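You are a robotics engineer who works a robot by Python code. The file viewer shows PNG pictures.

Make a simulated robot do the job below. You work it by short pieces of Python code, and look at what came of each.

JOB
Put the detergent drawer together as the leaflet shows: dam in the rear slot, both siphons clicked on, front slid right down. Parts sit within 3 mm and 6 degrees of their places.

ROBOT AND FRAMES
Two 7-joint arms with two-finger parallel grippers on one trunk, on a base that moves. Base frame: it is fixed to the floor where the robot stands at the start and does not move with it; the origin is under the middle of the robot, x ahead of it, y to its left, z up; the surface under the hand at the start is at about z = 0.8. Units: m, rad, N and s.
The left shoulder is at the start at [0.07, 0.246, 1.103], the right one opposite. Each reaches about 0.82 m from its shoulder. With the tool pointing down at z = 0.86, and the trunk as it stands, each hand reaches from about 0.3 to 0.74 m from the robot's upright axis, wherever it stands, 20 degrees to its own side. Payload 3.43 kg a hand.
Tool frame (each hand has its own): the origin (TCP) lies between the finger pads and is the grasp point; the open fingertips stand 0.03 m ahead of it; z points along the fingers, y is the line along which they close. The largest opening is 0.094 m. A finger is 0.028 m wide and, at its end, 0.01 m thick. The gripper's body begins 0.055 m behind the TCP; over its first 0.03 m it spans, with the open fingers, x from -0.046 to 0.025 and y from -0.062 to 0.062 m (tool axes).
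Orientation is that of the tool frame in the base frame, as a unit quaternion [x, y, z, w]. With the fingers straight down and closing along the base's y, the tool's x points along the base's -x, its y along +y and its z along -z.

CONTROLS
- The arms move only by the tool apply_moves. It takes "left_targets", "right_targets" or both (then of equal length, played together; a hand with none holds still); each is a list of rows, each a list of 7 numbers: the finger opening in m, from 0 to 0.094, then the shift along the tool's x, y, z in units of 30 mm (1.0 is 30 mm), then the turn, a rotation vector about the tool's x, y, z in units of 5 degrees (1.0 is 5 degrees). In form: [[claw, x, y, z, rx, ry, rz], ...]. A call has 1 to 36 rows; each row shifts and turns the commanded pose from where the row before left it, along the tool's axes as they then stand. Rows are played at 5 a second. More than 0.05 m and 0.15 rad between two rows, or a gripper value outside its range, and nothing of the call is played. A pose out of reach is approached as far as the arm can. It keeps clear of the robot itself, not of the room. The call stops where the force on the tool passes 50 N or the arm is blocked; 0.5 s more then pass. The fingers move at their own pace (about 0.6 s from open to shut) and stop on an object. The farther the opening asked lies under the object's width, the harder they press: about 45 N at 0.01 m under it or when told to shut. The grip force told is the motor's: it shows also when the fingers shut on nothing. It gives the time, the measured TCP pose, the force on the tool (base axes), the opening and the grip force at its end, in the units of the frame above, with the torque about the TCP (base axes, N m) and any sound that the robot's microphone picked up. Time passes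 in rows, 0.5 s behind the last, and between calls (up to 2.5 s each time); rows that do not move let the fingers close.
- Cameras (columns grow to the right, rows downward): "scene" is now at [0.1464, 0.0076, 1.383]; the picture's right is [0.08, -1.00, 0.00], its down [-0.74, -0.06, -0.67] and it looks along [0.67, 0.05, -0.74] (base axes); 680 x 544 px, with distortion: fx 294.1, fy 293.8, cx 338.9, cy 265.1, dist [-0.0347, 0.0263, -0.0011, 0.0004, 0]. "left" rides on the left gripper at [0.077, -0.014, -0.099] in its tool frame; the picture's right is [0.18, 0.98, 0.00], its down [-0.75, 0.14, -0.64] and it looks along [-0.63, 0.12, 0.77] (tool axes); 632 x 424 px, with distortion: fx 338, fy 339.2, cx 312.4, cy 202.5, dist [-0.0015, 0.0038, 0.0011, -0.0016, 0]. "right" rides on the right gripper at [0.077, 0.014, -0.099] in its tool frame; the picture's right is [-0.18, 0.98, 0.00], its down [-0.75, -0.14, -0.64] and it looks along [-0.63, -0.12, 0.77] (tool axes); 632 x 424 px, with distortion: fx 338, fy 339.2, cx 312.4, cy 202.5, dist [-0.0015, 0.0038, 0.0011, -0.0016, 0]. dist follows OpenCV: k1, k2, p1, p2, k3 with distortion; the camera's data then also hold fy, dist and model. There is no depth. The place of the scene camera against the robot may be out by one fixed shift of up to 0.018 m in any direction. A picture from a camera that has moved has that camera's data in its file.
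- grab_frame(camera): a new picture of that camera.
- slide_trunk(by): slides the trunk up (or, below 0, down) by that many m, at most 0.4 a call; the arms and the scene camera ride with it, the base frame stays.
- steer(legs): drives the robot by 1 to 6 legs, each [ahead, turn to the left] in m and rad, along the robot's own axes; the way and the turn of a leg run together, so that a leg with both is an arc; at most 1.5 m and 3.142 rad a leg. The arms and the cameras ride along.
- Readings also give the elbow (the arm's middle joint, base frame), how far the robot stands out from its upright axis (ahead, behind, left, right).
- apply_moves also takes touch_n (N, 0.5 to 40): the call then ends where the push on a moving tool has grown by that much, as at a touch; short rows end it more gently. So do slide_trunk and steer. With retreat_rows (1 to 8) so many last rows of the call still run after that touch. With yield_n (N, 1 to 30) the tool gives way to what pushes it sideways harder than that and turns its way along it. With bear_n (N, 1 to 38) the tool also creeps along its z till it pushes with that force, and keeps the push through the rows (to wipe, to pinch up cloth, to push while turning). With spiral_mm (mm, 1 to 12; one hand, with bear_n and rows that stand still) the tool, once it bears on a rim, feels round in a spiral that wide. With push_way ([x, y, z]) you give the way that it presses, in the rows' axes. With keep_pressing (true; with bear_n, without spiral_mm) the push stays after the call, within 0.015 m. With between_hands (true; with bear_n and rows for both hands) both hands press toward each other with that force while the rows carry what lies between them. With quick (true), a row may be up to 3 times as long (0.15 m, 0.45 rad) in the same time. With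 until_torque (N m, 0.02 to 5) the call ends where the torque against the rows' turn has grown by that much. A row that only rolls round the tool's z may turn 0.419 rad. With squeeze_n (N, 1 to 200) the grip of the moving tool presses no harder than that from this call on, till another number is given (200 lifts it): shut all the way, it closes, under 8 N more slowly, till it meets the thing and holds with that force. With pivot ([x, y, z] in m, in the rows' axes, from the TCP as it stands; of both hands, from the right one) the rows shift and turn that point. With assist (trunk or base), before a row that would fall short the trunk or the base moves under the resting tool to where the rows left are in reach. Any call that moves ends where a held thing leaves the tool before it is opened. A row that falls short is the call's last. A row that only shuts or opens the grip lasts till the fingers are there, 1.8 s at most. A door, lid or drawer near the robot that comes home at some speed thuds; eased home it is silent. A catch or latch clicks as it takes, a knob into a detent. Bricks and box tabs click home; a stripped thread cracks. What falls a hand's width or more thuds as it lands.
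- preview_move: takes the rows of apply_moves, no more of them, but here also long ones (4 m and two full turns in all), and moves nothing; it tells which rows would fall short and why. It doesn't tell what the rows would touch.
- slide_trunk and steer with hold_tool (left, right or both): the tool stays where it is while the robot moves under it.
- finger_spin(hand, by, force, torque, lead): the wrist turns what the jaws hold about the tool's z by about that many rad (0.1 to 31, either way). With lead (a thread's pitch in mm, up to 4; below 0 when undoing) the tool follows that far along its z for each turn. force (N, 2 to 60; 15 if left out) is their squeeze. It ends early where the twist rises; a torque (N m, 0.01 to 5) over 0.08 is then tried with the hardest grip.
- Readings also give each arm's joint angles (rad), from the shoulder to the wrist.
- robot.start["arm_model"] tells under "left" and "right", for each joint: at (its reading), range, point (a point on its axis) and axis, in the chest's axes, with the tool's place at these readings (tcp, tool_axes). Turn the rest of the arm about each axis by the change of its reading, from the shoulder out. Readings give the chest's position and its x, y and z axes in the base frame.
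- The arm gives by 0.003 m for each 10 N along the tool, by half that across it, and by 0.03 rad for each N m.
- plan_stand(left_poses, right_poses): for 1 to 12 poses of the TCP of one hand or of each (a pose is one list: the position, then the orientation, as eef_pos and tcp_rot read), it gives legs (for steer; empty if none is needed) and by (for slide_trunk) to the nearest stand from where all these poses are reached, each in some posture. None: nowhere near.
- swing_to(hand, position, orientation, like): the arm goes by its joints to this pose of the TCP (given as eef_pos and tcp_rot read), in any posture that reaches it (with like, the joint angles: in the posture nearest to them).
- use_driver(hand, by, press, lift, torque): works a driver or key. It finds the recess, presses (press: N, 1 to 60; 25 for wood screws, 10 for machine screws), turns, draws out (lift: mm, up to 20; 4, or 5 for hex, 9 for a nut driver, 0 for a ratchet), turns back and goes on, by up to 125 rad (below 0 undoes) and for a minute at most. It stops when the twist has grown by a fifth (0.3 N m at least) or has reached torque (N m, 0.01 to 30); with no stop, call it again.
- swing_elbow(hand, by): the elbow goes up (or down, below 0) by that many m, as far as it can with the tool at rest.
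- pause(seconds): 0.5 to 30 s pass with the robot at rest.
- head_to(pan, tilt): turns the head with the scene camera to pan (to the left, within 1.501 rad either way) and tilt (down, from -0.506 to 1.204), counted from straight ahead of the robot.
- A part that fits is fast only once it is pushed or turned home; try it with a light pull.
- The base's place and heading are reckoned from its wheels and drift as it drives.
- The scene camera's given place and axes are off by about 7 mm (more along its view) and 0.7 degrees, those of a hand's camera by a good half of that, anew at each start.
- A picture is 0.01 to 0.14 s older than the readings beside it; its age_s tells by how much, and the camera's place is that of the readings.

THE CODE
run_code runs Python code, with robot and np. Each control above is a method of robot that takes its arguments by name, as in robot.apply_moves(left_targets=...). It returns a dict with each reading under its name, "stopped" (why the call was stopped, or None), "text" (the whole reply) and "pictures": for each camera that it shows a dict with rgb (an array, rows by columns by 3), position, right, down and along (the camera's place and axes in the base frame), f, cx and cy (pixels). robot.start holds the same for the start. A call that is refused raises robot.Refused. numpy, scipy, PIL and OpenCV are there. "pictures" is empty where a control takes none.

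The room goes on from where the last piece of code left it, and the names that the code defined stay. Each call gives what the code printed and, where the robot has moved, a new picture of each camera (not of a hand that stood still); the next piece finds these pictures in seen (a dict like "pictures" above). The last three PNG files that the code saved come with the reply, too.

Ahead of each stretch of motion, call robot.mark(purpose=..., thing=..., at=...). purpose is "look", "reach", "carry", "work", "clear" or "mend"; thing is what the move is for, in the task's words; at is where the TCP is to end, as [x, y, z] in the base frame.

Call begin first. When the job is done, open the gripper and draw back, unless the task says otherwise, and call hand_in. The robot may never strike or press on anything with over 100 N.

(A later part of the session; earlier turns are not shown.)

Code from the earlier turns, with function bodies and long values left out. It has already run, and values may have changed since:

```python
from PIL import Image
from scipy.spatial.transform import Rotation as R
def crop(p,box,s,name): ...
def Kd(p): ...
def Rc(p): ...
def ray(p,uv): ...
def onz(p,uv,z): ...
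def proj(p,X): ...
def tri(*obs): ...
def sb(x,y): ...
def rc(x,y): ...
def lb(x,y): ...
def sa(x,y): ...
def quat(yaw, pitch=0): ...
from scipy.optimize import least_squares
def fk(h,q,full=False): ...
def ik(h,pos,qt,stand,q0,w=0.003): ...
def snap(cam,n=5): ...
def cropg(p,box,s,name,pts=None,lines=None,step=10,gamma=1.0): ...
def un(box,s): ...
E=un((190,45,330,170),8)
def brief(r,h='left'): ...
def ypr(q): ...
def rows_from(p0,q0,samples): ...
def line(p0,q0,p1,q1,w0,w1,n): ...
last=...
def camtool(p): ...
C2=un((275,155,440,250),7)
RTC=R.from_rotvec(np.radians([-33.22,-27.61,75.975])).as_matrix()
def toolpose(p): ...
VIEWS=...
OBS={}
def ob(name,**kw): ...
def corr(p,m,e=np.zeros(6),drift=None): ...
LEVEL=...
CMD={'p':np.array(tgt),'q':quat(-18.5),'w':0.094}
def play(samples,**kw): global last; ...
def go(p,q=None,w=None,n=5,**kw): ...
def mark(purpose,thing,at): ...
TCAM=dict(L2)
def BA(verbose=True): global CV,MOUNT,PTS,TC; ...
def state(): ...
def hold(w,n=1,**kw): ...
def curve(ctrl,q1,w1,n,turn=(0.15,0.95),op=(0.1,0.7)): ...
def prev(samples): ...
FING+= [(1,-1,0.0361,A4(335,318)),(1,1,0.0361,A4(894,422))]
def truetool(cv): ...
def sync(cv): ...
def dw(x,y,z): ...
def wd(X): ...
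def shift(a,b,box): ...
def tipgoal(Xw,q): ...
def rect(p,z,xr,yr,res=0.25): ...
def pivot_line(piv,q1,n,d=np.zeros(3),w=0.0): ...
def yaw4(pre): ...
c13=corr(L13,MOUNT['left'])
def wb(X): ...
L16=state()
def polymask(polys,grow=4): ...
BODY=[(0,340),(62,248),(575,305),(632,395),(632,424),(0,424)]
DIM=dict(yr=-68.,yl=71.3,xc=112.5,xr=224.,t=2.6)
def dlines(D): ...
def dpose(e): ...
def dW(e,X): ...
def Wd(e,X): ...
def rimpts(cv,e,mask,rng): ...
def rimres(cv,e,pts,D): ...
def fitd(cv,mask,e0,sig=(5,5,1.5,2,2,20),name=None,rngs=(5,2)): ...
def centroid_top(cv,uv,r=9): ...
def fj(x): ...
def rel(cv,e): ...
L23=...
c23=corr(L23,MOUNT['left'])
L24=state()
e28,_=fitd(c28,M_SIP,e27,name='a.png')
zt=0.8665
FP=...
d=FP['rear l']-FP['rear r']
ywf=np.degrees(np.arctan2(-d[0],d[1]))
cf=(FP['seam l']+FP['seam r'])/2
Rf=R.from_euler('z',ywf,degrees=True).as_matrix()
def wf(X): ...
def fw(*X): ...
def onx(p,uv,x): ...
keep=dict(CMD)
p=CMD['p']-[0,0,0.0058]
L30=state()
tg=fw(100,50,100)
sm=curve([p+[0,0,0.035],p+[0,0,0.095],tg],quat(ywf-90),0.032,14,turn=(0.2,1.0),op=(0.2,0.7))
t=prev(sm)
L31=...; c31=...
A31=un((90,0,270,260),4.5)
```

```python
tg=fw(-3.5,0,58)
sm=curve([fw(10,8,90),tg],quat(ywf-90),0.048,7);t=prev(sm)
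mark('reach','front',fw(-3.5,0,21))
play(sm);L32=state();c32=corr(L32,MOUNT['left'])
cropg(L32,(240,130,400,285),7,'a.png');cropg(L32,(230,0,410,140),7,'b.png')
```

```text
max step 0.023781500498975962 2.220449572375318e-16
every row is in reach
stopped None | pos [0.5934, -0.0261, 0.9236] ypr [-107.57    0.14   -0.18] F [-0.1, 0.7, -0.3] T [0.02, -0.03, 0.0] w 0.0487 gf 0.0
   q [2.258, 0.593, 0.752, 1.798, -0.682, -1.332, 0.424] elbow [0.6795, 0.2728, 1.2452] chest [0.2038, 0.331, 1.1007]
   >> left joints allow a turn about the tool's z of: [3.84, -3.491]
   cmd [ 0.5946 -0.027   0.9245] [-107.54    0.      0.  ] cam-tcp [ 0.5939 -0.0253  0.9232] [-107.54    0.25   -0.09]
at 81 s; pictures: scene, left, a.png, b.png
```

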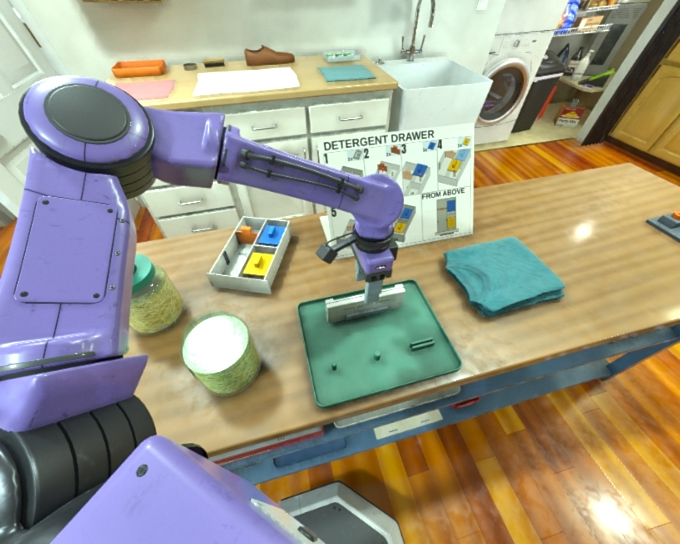

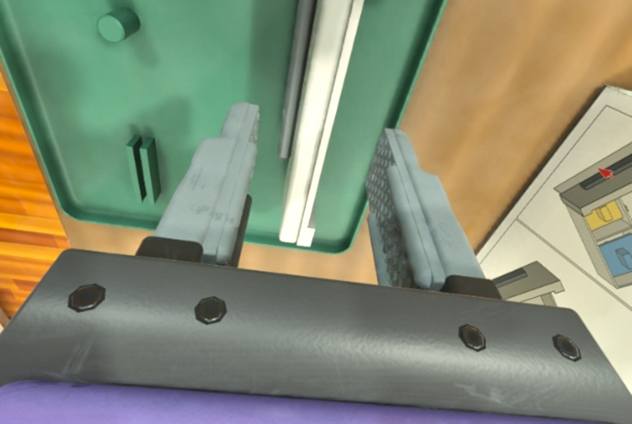

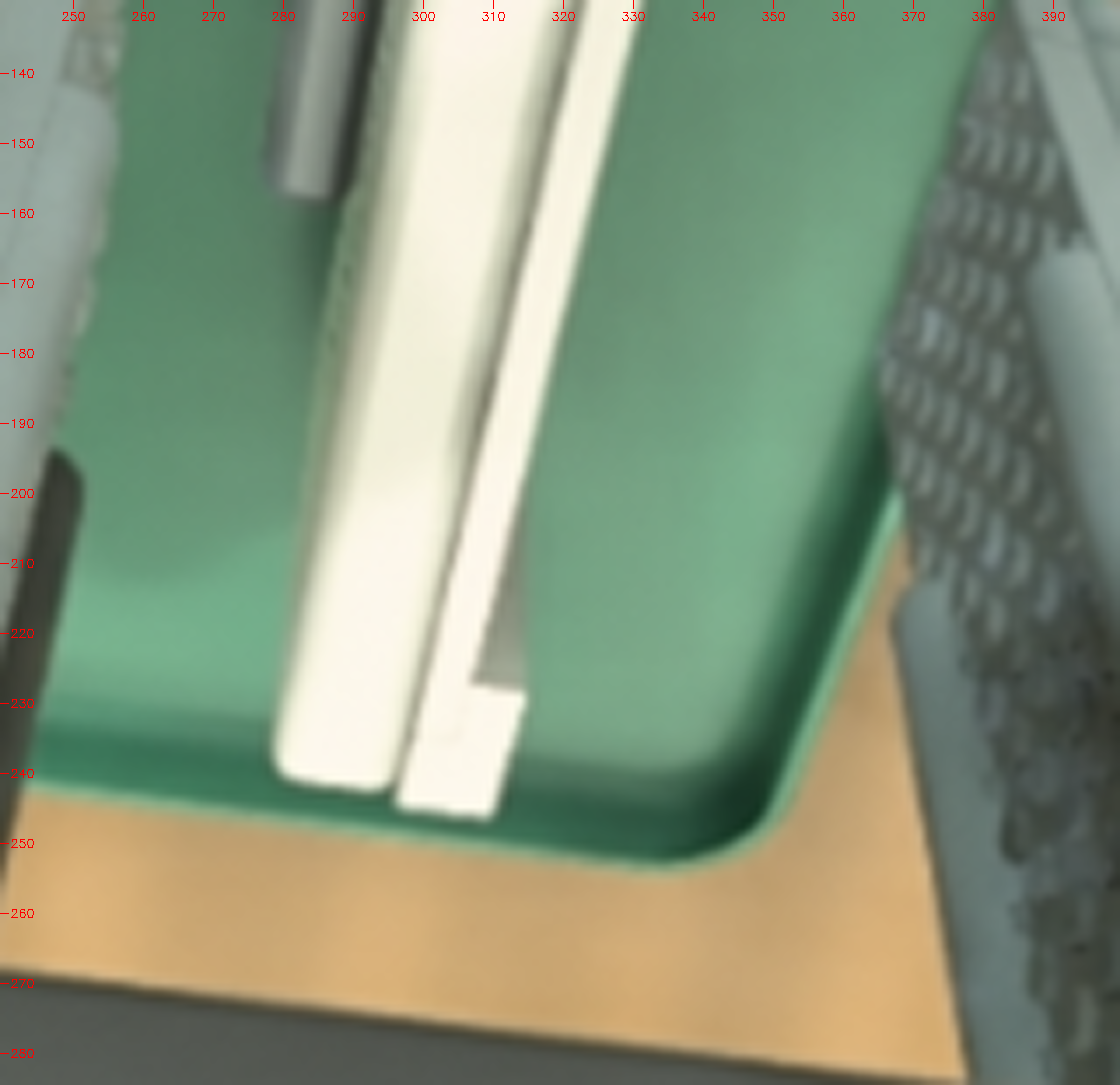

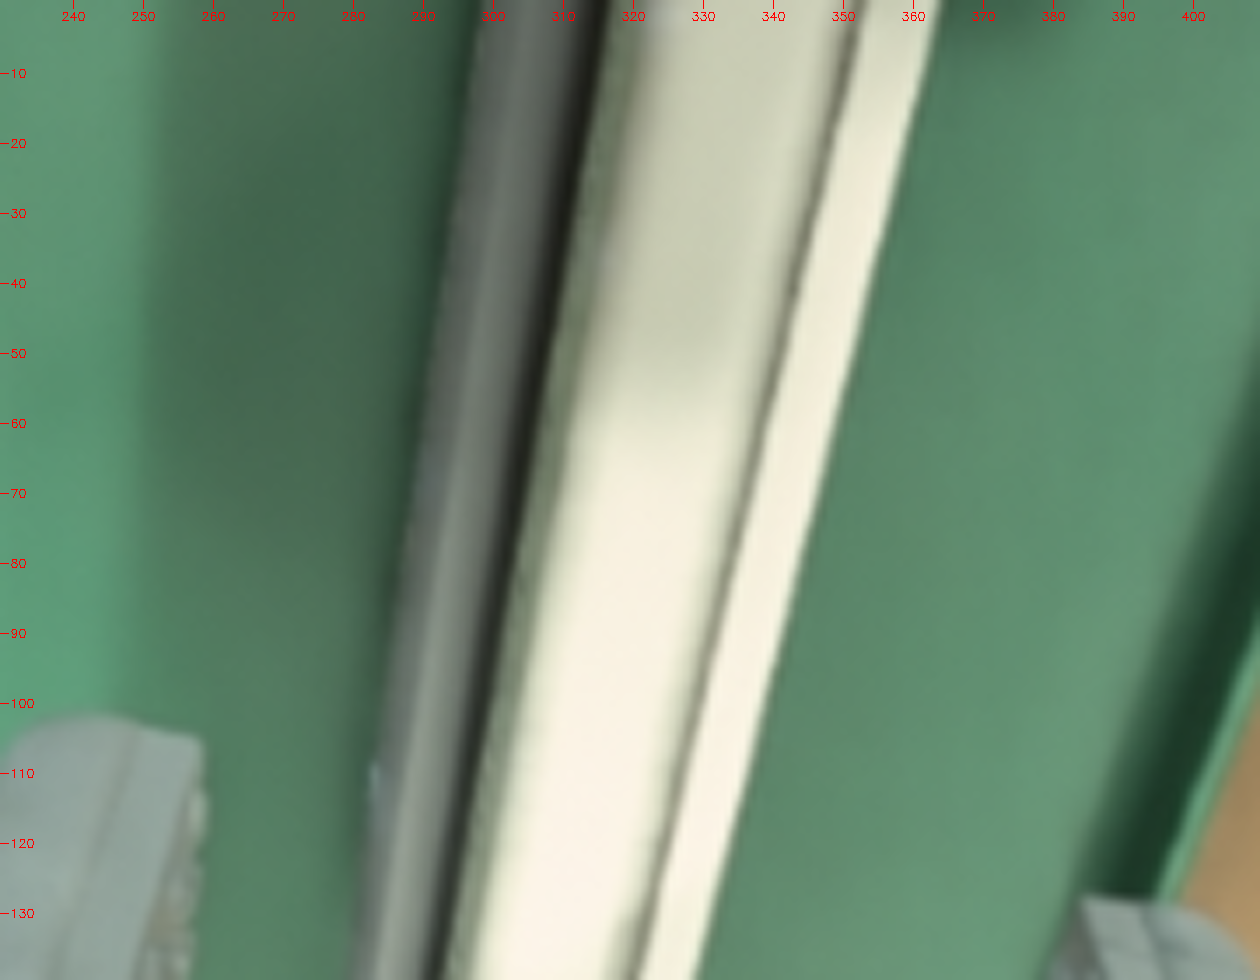

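```python
A32=un((240,130,400,285),7);B32=un((230,0,410,140),7)
for z in (0.8665,0.868):
  print(z,{k:wf(onz(c32,uv,z)).round(1).tolist()[:2] for k,uv in {'strip r':A32(472,685),'hook r':A32(527,690),'rear r':A32(493,819),'seam r':A32(394,808),'strip n':B32(940,5),'seam n':B32(864,5),'strip m':B32(700,960)}.items()})
def sheet(items,name,cols=3):
    ims=[cropg(p,b,s,None,gamma=0.7) for p,b,s in items];h=max(i.shape[0] for i in ims);w=max(i.shape[1] for i in ims)
    out=np.zeros((h*((len(ims)+cols-1)//cols),w*cols,3),np.uint8)
    for i,im in enumerate(ims): out[i//cols*h:i//cols*h+im.shape[0],i%cols*w:i%cols*w+im.shape[1]]=im
    Image.fromarray(out).save(name)
sheet([(L32,(105,125,175,215),7),(L31,(12,125,82,215),7),(L32,(85,0,155,90),7),(L31,(0,20,70,110),7)],'a.png',2)
sheet([(L23,(55,15,190,90),8),(L24,(20,28,170,103),8)],'b.png',1)
```

```text
0.8665 {'strip r': [4.3, -71.8], 'hook r': [9.3, -71.4], 'rear r': [9.4, -88.5], 'seam r': [0.1, -88.8], 'strip n': [4.2, 53.0], 'seam n': [0.0, 52.2], 'strip m': [4.2, -7.5]}
0.868 {'strip r': [4.1, -70.3], 'hook r': [9.0, -70.0], 'rear r': [9.1, -86.9], 'seam r': [-0.1, -87.2], 'strip n': [3.9, 53.2], 'seam n': [-0.2, 52.4], 'strip m': [3.9, -6.7]}
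at 81 s; pictures: a.png, b.png
```

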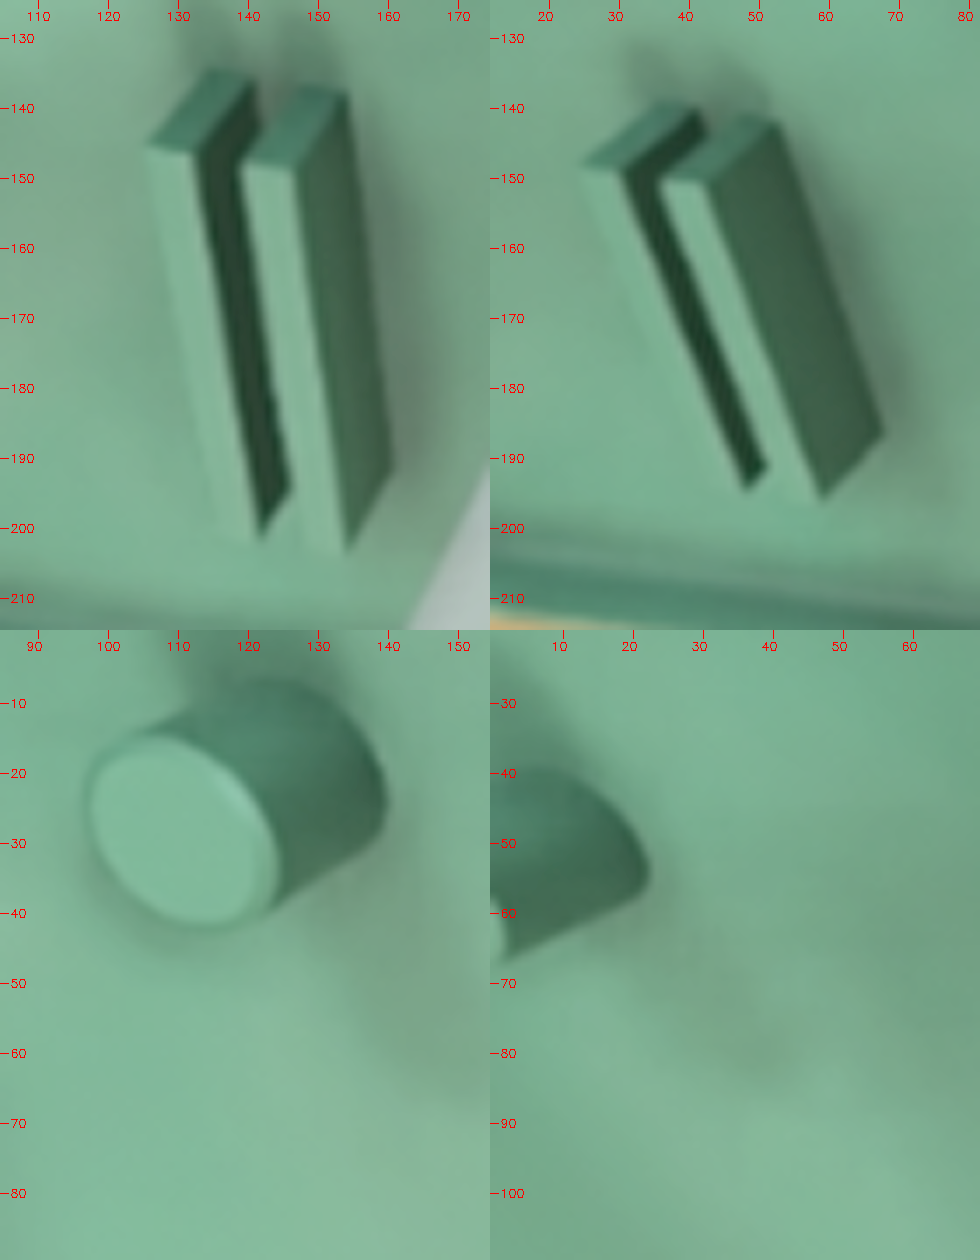

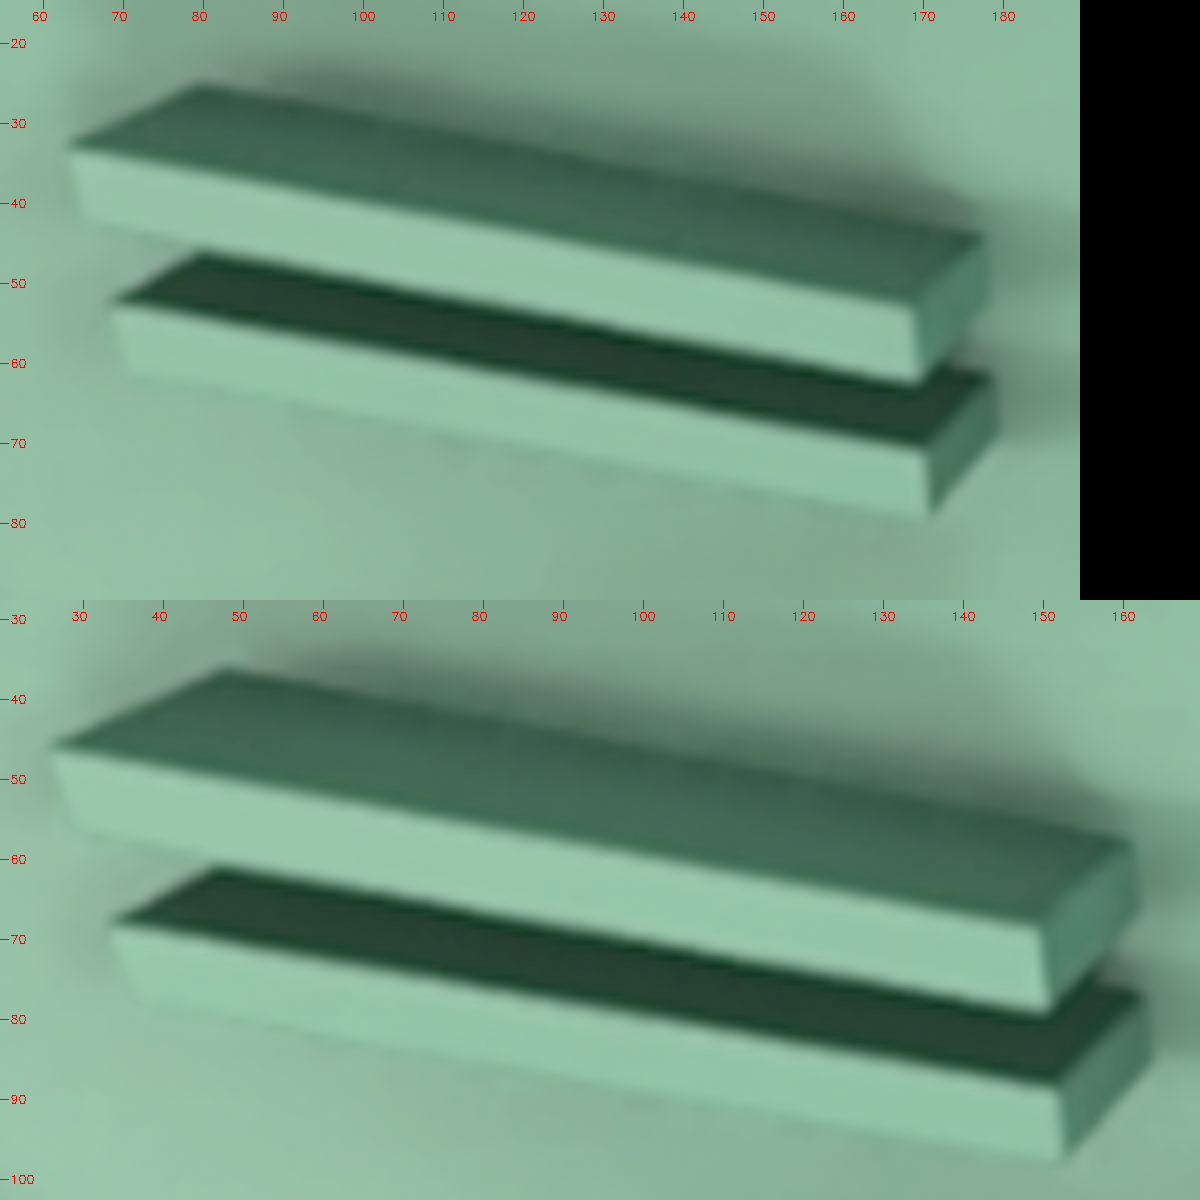

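```python
sync(c32);print(wf(CMD['p']))
g=fw(-3.9,0,20.5)
mark('reach','front',g)
go(g,None,0.042,4,touch_n=5);L33=state();c33=corr(L33,MOUNT['left']);print(wf(truetool(c33)[0]))
sheet([(L33,(85,150,165,245),7),(L33,(50,0,130,95),7)],'a.png',2);cropg(L33,(240,130,400,285),7,'b.png');cropg(L33,(230,0,410,140),7,'c.png')
```

```text
sync [ 0.5939 -0.0253  0.9232] [-107.54    0.25   -0.09]
[-4.7002  1.412  56.7371]
stopped None | pos [0.5947, -0.0271, 0.8859] ypr [-107.57    0.3    -0.21] F [-0.9, 0.7, 0.0] T [0.04, 0.0, 0.0] w 0.0416 gf 0.1
   q [2.178, 0.581, 0.744, 1.785, -0.766, -1.257, 0.422] elbow [0.6818, 0.2558, 1.2268] chest [0.204, 0.331, 1.1007]
   >> left joints allow a turn about the tool's z of: [3.665, -3.665]
   cmd [ 0.5942 -0.0269  0.887 ] [-107.54    0.25   -0.09] cam-tcp [ 0.5935 -0.0279  0.8872] [-107.64    0.2    -0.09]
[-4.2839 -1.1385 20.7   ]
at 83 s; pictures: scene, left, a.png, b.png, c.png
```

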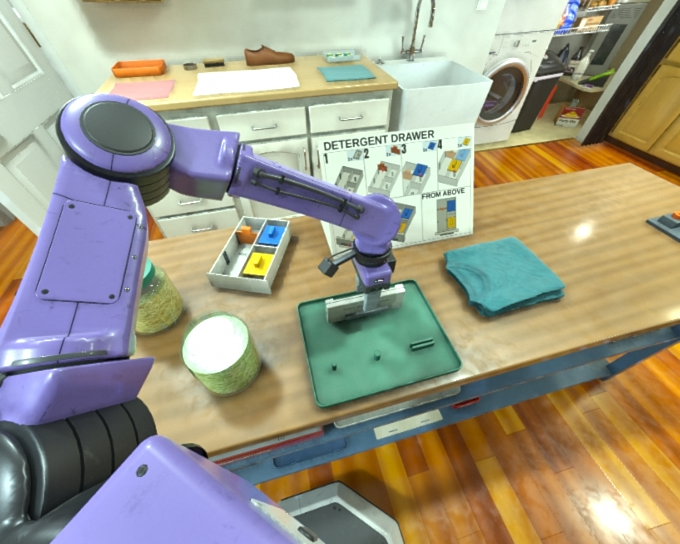

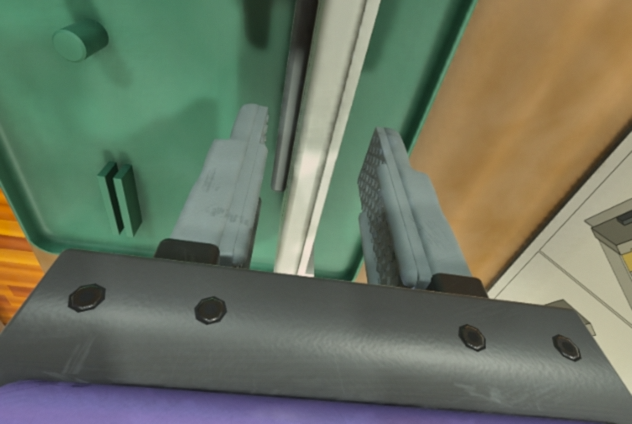

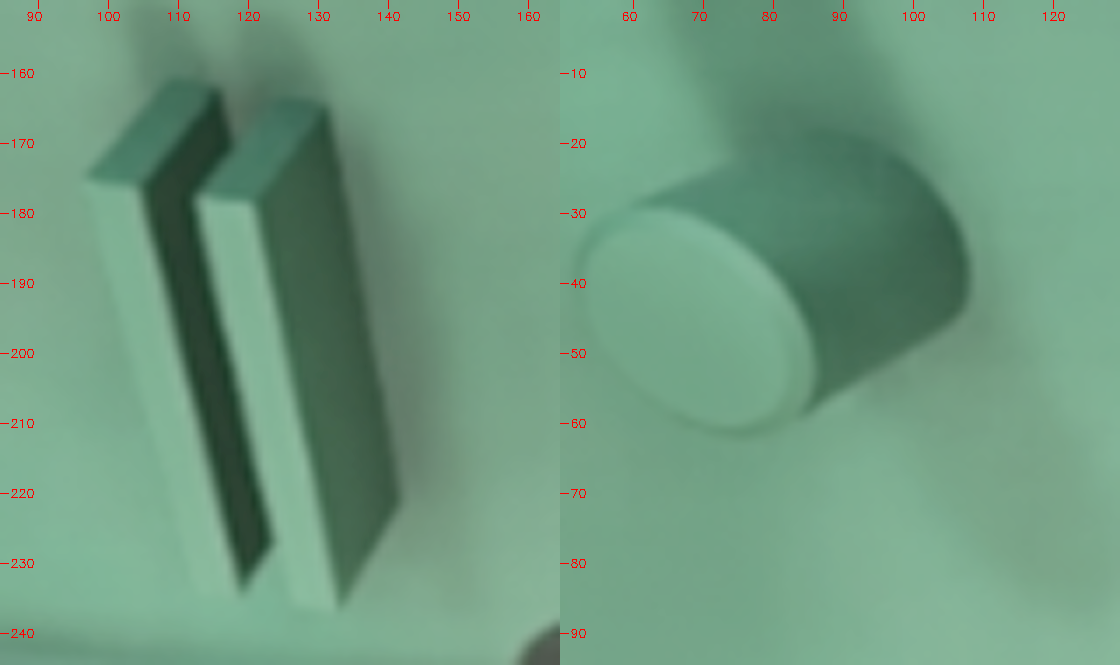

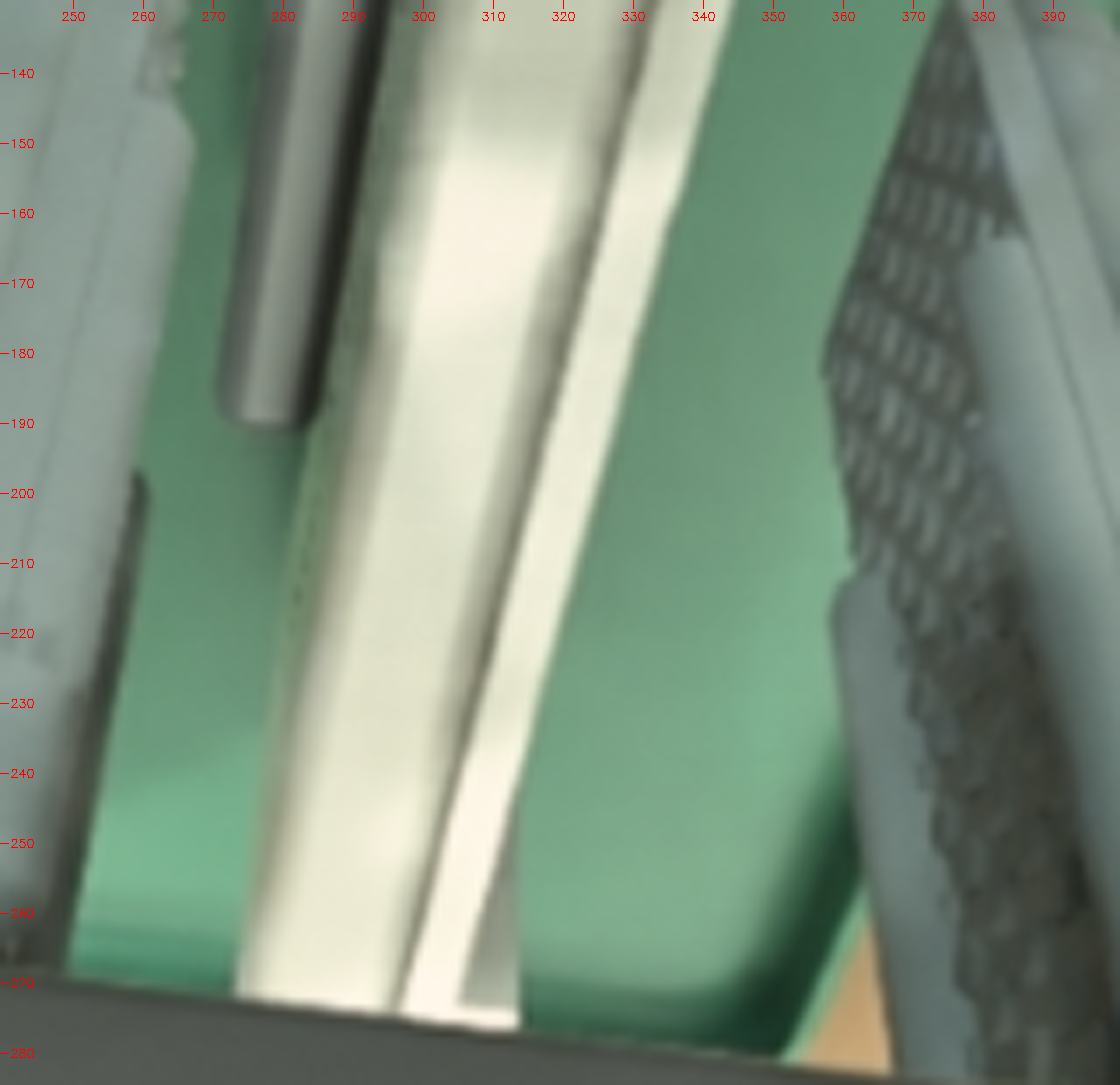

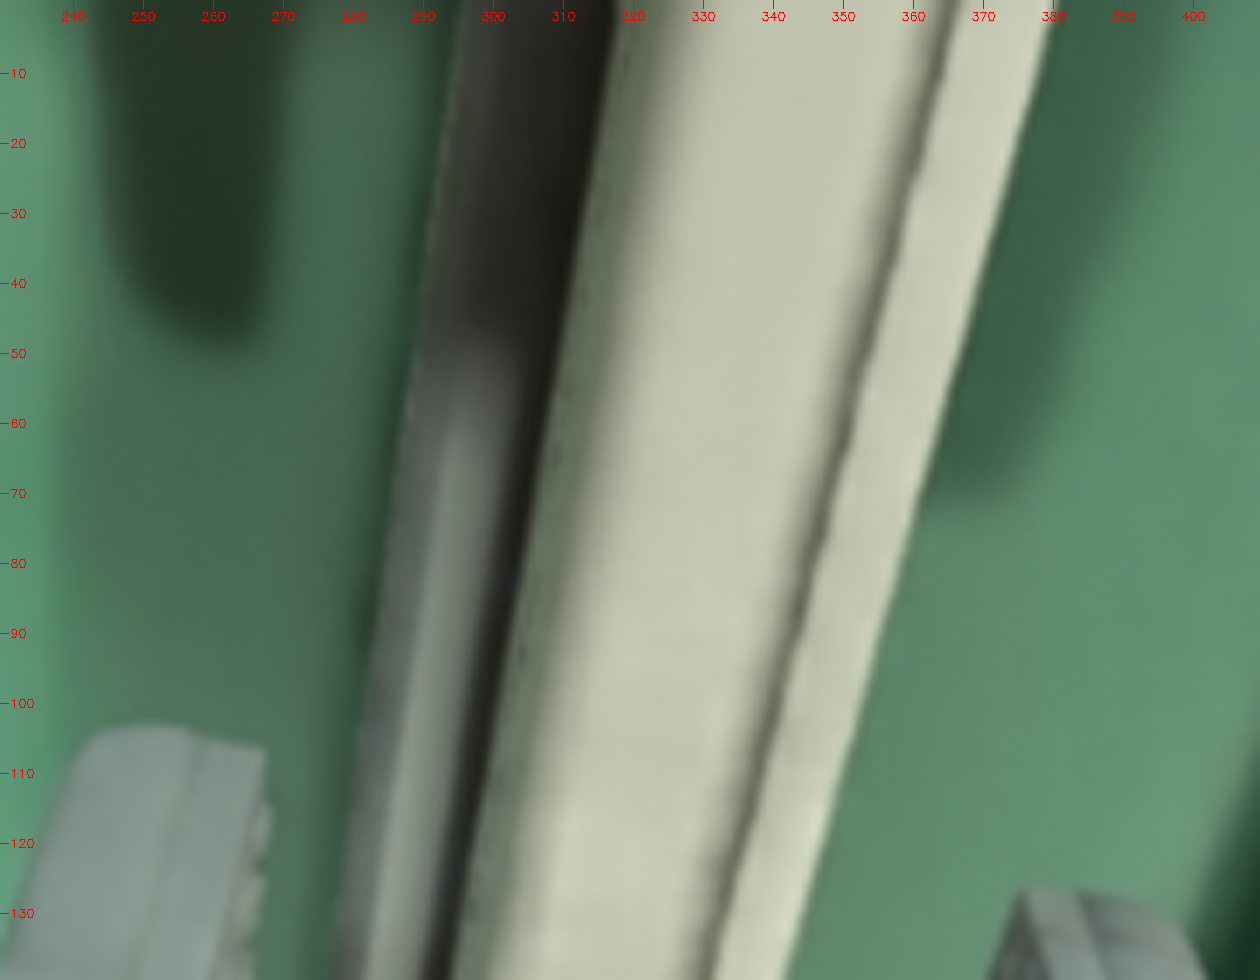

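```python
import copy
OLD=(copy.deepcopy(MOUNT),dict(TC))
H32=un((105,125,175,215),7);H31=lambda x,y:un((12,125,82,215),7)(x-490,y);H33=un((85,150,165,245),7);H23=un((55,15,190,90),8);H24=lambda x,y:un((20,28,170,103),8)(x,y-600)
for n_,L in (('L23',L23),('L24',L24),('L31',L31),('L32',L32),('L33',L33)): VIEWS[n_]=(L,'left',1)
ob('h1 top nl',L32=H32(146,147),L31=H31(579,166),L33=H33(85,179),L23=H23(913,309),L24=H24(1041,928))
ob('h1 top fl',L32=H32(192,154),L31=H31(620,171),L33=H33(139,186),L23=H23(919,386),L24=H24(1050,1016))
ob('h2 top nl',L32=H32(241,164),L31=H31(659,177),L33=H33(194,196),L23=H23(925,450),L24=H24(1058,1090))
ob('h2 top fl',L32=H32(291,171),L31=H31(705,183),L33=H33(255,203),L23=H23(931,519),L24=H24(1065,1163))
ob('h2 top fr',L32=H32(346,558),L31=H31(820,504),L33=H33(338,612))
ob('h1 top fr',L32=H32(259,545),L31=H31(746,495),L33=H33(241,599))
ob('h2 bot fr',L32=H32(395,468),L31=H31(887,434),L33=H33(403,503))
ob('h2 bot fl',L32=H32(347,91),L31=H31(777,120),L33=H33(326,103),L23=H23(1001,431),L24=H24(1156,1052))
ob('h1 top nr',L23=H23(65,146),L24=H24(47,746));ob('h2 top nr',L23=H23(108,301),L24=H24(107,922))
ob('holder r',L23=H23(201,84),L24=H24(226,666));ob('holder l',L23=H23(987,235),L24=H24(1134,841),L32=H32(210,68),L33=H33(170,79),L31=H31(661,99))
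ob('peg y',L32=un((85,0,155,90),7)(184,831-630),L33=un((50,0,130,95),7)(698-560,318))
ob('fr top rr',L31=A31(369,1041),L32=A32(493,819));ob('fr hook r',L31=A31(363,972),L32=A32(527,690),L33=A32(520,1012))
ob('fr strip r',L31=A31(333,968),L32=A32(472,685),L33=A32(457,1005))
ob('fr hook l',L31=A31(268,59),L1=E(847,479));ob('fr strip l',L31=A31(224,48),L1=E(819,445))
ob('fr handle r',L32=A32(306,197),L33=A32(264,425))
LEVEL.append(['h1 top nl','h1 top fl','h2 top nl','h2 top fl','h2 top fr','h1 top fr','h1 top nr','h2 top nr']);LEVEL.append(['fr top rr','fr hook r','fr strip r','fr hook l','fr strip l'])
def BA2(views,fixmount=True,sp=0.0009):
    pn=[k for k in OBS if len([v for v in OBS[k] if v in views])>1]
    X0=np.array([tri(*[(corr(VIEWS[v][0],OLD[0]['left']),uv) for v,uv in OBS[k].items() if v in views])[0] for k in pn])
    o=9+6*len(views);m0=OLD[0]['left']
    sig=np.r_[[.0025,.0025,.004,.005,.005,.005],[.001,.002,.0007],[sp,sp,sp,.001,.001,.001]*len(views)];mu=np.zeros(o)
    if fixmount: sig[:6]=1e-6;mu[:6]=m0
    idx={v:[i for i,k in enumerate(pn) if v in OBS[k]] for v in views};U={v:np.array([OBS[pn[i]][v] for i in idx[v]]) for v in views}
    def vw(x): return {v:corr(VIEWS[v][0],x[:6],x[9+6*i:15+6*i]) for i,v in enumerate(views)}
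    def f(x):
        X=x[o:].reshape(-1,3);V=vw(x);a,b,c=x[6:9]
        res=[(x[:o]-mu)/sig,(proj(corr(TCAM,x[:6]),[[sx*(.014+a),sy*(w/2+b),.03+c] for sx,sy,w,_ in FING])-np.array([f_[3] for f_ in FING])).ravel()/0.6]
        for v in views: res.append(((proj(V[v],X[idx[v]])-U[v])/0.3).ravel())
        for g_ in LEVEL:
            z=np.array([X[pn.index(k),2] for k in g_ if k in pn])
            if len(z)>1: res.append((z-z.mean())/0.0003)
        return np.concatenate(res)
    s=least_squares(f,np.r_[m0,np.zeros(o-6),X0.ravel()],x_scale=0.001,loss='soft_l1',f_scale=2,max_nfev=20);x=s.x
    print('cost',s.cost,len(s.fun)-len(x),'mount',RTC@x[:3]*1e3,np.degrees(x[3:6]))
    return dict(zip(pn,x[o:].reshape(-1,3))),vw(x),x[:6]
vs=['L1','L2','L3','L4','L6','L23','L24','L31','L32','L33']
for fm in (True,False):
    P_,V_,m_=BA2(vs,fm);tc=corr(TCAM,m_);cv=V_['L33'];O=Rc(cv)@Rc(tc).T;Pt=cv['position']-O@tc['position']
    print(ypr(R.from_matrix(O).as_quat()),'holder z',P_['holder l'][2],P_['h2 bot fr'][2])
    for k in P_:
        if k.startswith('fr'): print(k,wf(P_[k]).round(2),'tool',((P_[k]-Pt)@O*1e3).round(2))
```

```text
cost 68.878477989383 182 mount [-5.6158 -1.1992  5.0085] [-0.4023  0.1313 -0.3144]
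[-107.63    0.21   -0.11] holder z 0.8047841900620437 0.805689702557339
fr top rr [  8.92 -87.94   1.33] tool [-87.47  12.87  19.06]
fr hook r [  8.97 -70.9    1.47] tool [-70.43  12.89  18.97]
fr strip r [  4.06 -71.15   1.38] tool [-70.69   7.99  19.08]
fr hook l [ 9.38 70.3   1.46] tool [70.78 13.08 19.51]
fr strip l [ 4.49 70.32  1.22] tool [70.78  8.19 19.75]
fr handle r [-16.53 -47.08 -34.51] tool [-46.79 -12.57  55.09]
cost 71.55355458742672 182 mount [-5.3565 -1.0363  4.7847] [-0.3962  0.0434 -0.2535]
[-107.63    0.21   -0.11] holder z 0.8048368624971496 0.8057222034076181
fr top rr [  8.73 -88.1    1.38] tool [-87.43  12.72  18.98]
fr hook r [  8.81 -71.04   1.53] tool [-70.37  12.77  18.89]
fr strip r [  3.9  -71.3    1.43] tool [-70.63   7.86  19.  ]
fr hook l [ 9.44 70.32  1.49] tool [70.99 13.18 19.44]
fr strip l [ 4.55 70.34  1.26] tool [71.    8.29 19.69]
fr handle r [-16.68 -47.16 -34.48] tool [-46.66 -12.69  55.04]
at 83 s; pictures: none, as the robot has not moved
```

```python
mark('reach','front',CMD['p'])
hold(0.0,1,squeeze_n=45);L34=state();c34=corr(L34,MOUNT['left'])
cropg(L34,(240,130,400,285),7,'b.png');cropg(L34,(230,0,410,140),7,'c.png')
print(shift(L33,L34,(40,10,160,245)))
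```

```text
stopped None | pos [0.5945, -0.0271, 0.8857] ypr [-107.57    0.14   -0.18] F [1.4, -0.1, 0.9] T [0.0, 0.03, -0.02] w 0.0152 gf 44.7
   q [2.176, 0.581, 0.744, 1.785, -0.766, -1.255, 0.422] elbow [0.6818, 0.2558, 1.2268] chest [0.2038, 0.331, 1.1007]
   >> left_mean force: [-0.03, 0.39, -0.06]
   >> left joints allow a turn about the tool's z of: [3.665, -3.665]
   cmd [ 0.5942 -0.0269  0.887 ] [-107.54    0.25   -0.09] cam-tcp [ 0.5933 -0.0279  0.887 ] [-107.63    0.2    -0.11]
[0.5015 0.6594]
at 83 s; pictures: scene, left, b.png, c.png
```

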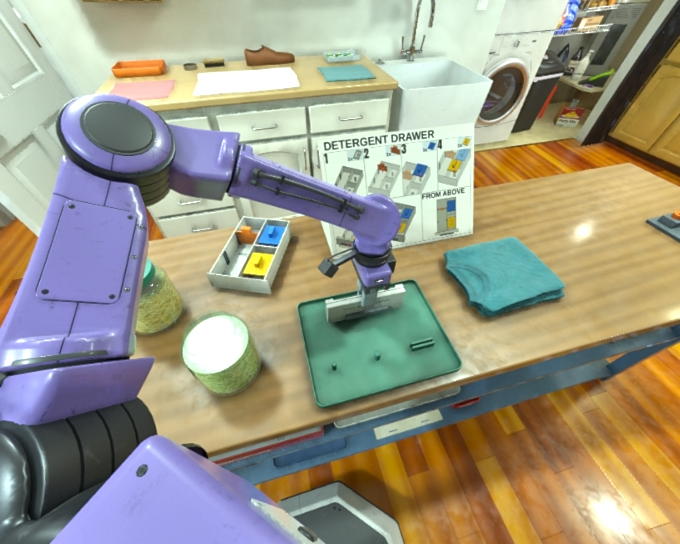

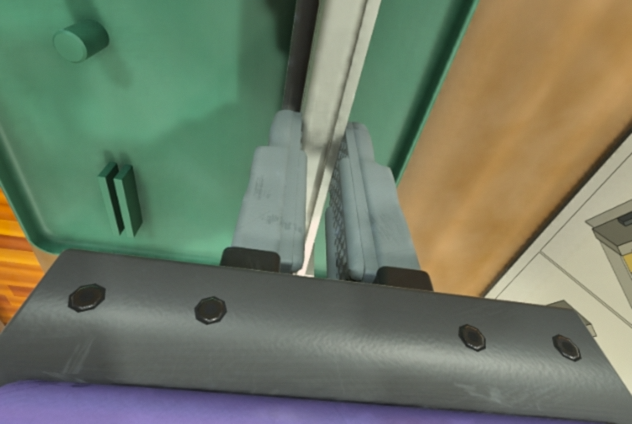

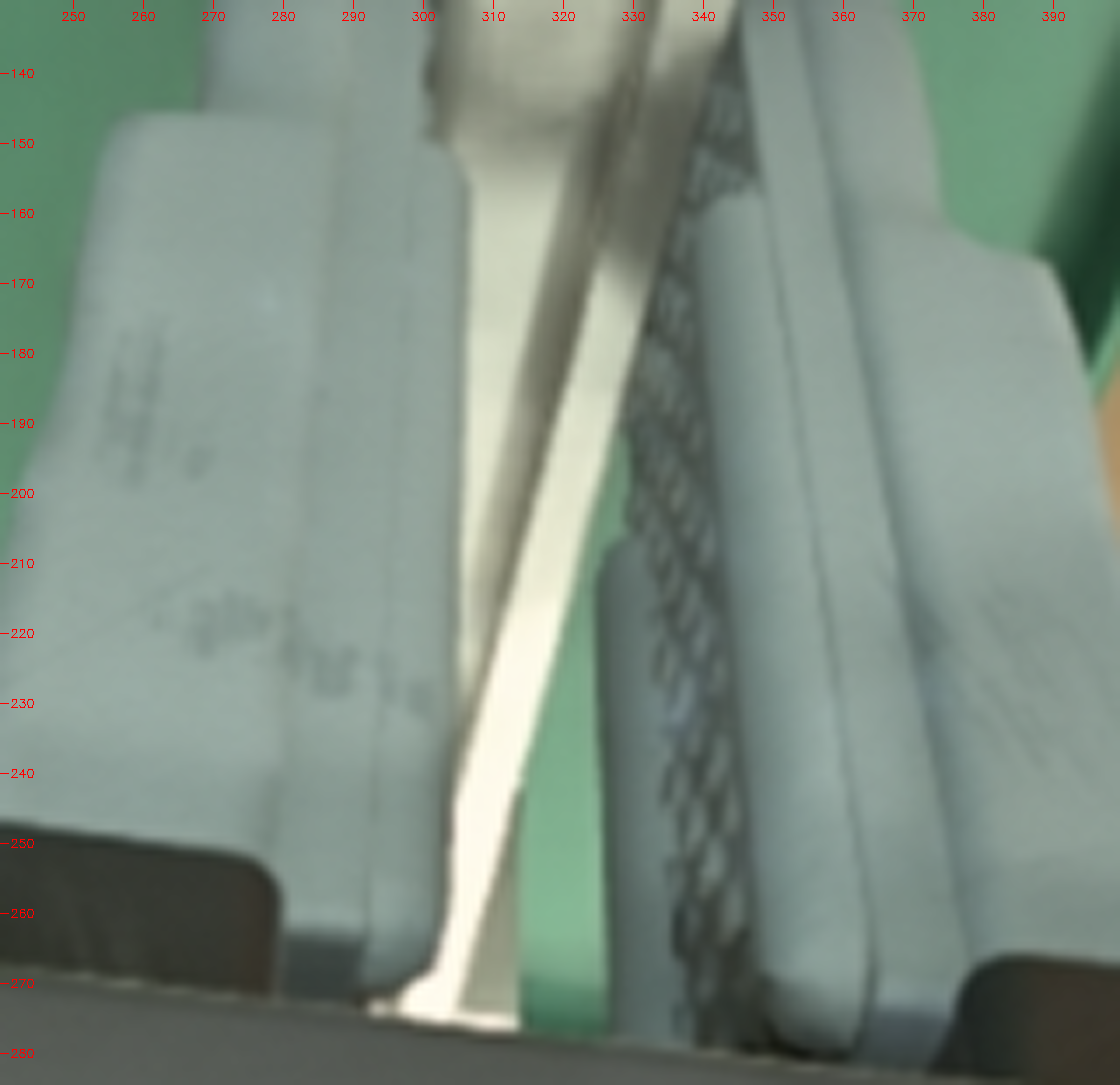

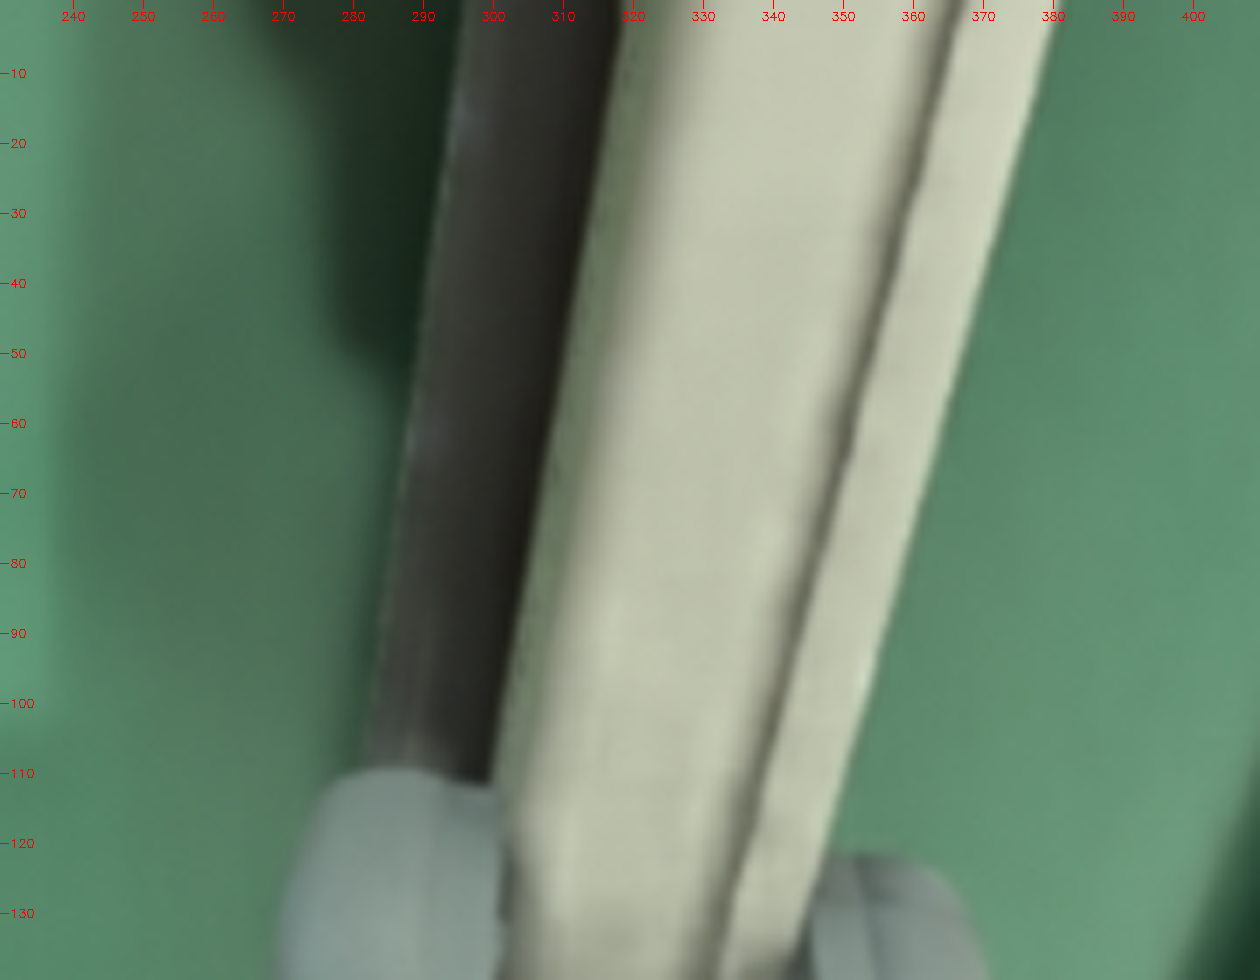

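```python
c30=corr(L30,MOUNT['left']);M30=polymask([BODY,[(254,33),(410,63),(400,165),(428,266),(445,290),(205,268),(220,247),(243,145)]])
e30,_=fitd(c30,M30,e28)
tip=np.array([0.1,6.0,81.5])/1e3;YC=(DIM['yr']+DIM['yl'])/2
eD=e30*[1,1,1,0,0,1];qd=quat(-41.35+np.degrees(eD[5]/1e3)-90,-0.2)
sync(c34);g=CMD['p'].copy()
tg=tipgoal(dW(eD,[0,YC,16]),qd);print(tg)
sm=curve([g+[0,0,0.03],g+[0.005,0.005,0.08],tg+[-0.01,-0.01,0.035],tg],qd,0.0,17);t=prev(sm)
if 'every row is in reach' in t:
    mark('carry','front',tg)
    play(sm);L35=state();c35=corr(L35,MOUNT['left'])
    M_FR=polymask([BODY,[(294,0),(382,0),(349,120),(368,124),(376,162),(392,167),(415,266),(432,290),(220,268),(233,247),(255,146),(270,144),(277,110),(282,108)]],3)
    e35,_=fitd(c35,M_FR,eD,name='a.png')
    def relf(cv,e):
        Pt,Ot=truetool(cv);M,t=dpose(e)
        print('groove ends',Wd(e,Pt+Ot@(tip+[0.075,0,0.0003])),Wd(e,Pt+Ot@(tip-[0.075,0,0.0003])),'YC',YC);return rel(cv,e)
    relf(c35,e35)
    cropg(L35,(240,130,400,285),7,'b.png');cropg(L35,(230,0,410,140),7,'c.png')
```

```text
fit [ 2.36   -3.8505  2.7091  0.85    0.6778  2.304 ] n [ 0 15  0  0  0 17  9 39] med 0.04 sd [0.19 0.26 0.24 1.97 1.92 2.89]
sync [ 0.5933 -0.0279  0.887 ] [-107.63    0.2    -0.11]
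[0.8112 0.1937 0.9474]
max step 0.02947838757718396 0.040072263436505745
every row is in reach
stopped None | pos [0.8131, 0.1937, 0.9452] ypr [-130.97   -0.15    0.06] F [-0.7, 0.0, -1.2] T [0.01, -0.01, 0.01] w 0.0152 gf 45.0
   q [2.669, 1.688, 0.637, 1.918, -0.846, -2.187, -0.155] elbow [0.716, 0.51, 1.0764] chest [0.204, 0.332, 1.1009]
   >> left joints allow a turn about the tool's z of: [2.793, -3.142]
   cmd [0.8112 0.1937 0.9474] [-131.22    0.2    -0.  ] cam-tcp [0.8115 0.1942 0.947 ] [-130.89   -0.15    0.1 ]
fit [ 1.1122 -4.2327  1.9683  0.3472  0.0512  3.7886] n [ 0  0 20 14  0 47 59  0] med 0.052 sd [0.3  0.19 0.39 1.89 1.49 1.3 ]
groove ends [ 0.8885 77.2687 15.8224] [  1.5159 -72.7275  16.87  ] YC 1.6085995199386005
tip in drawer [ 1.2022  2.2706 16.3462] ypr [-89.76  -0.17   0.11]
at 87 s; pictures: scene, left, a.png, b.png, c.png
```

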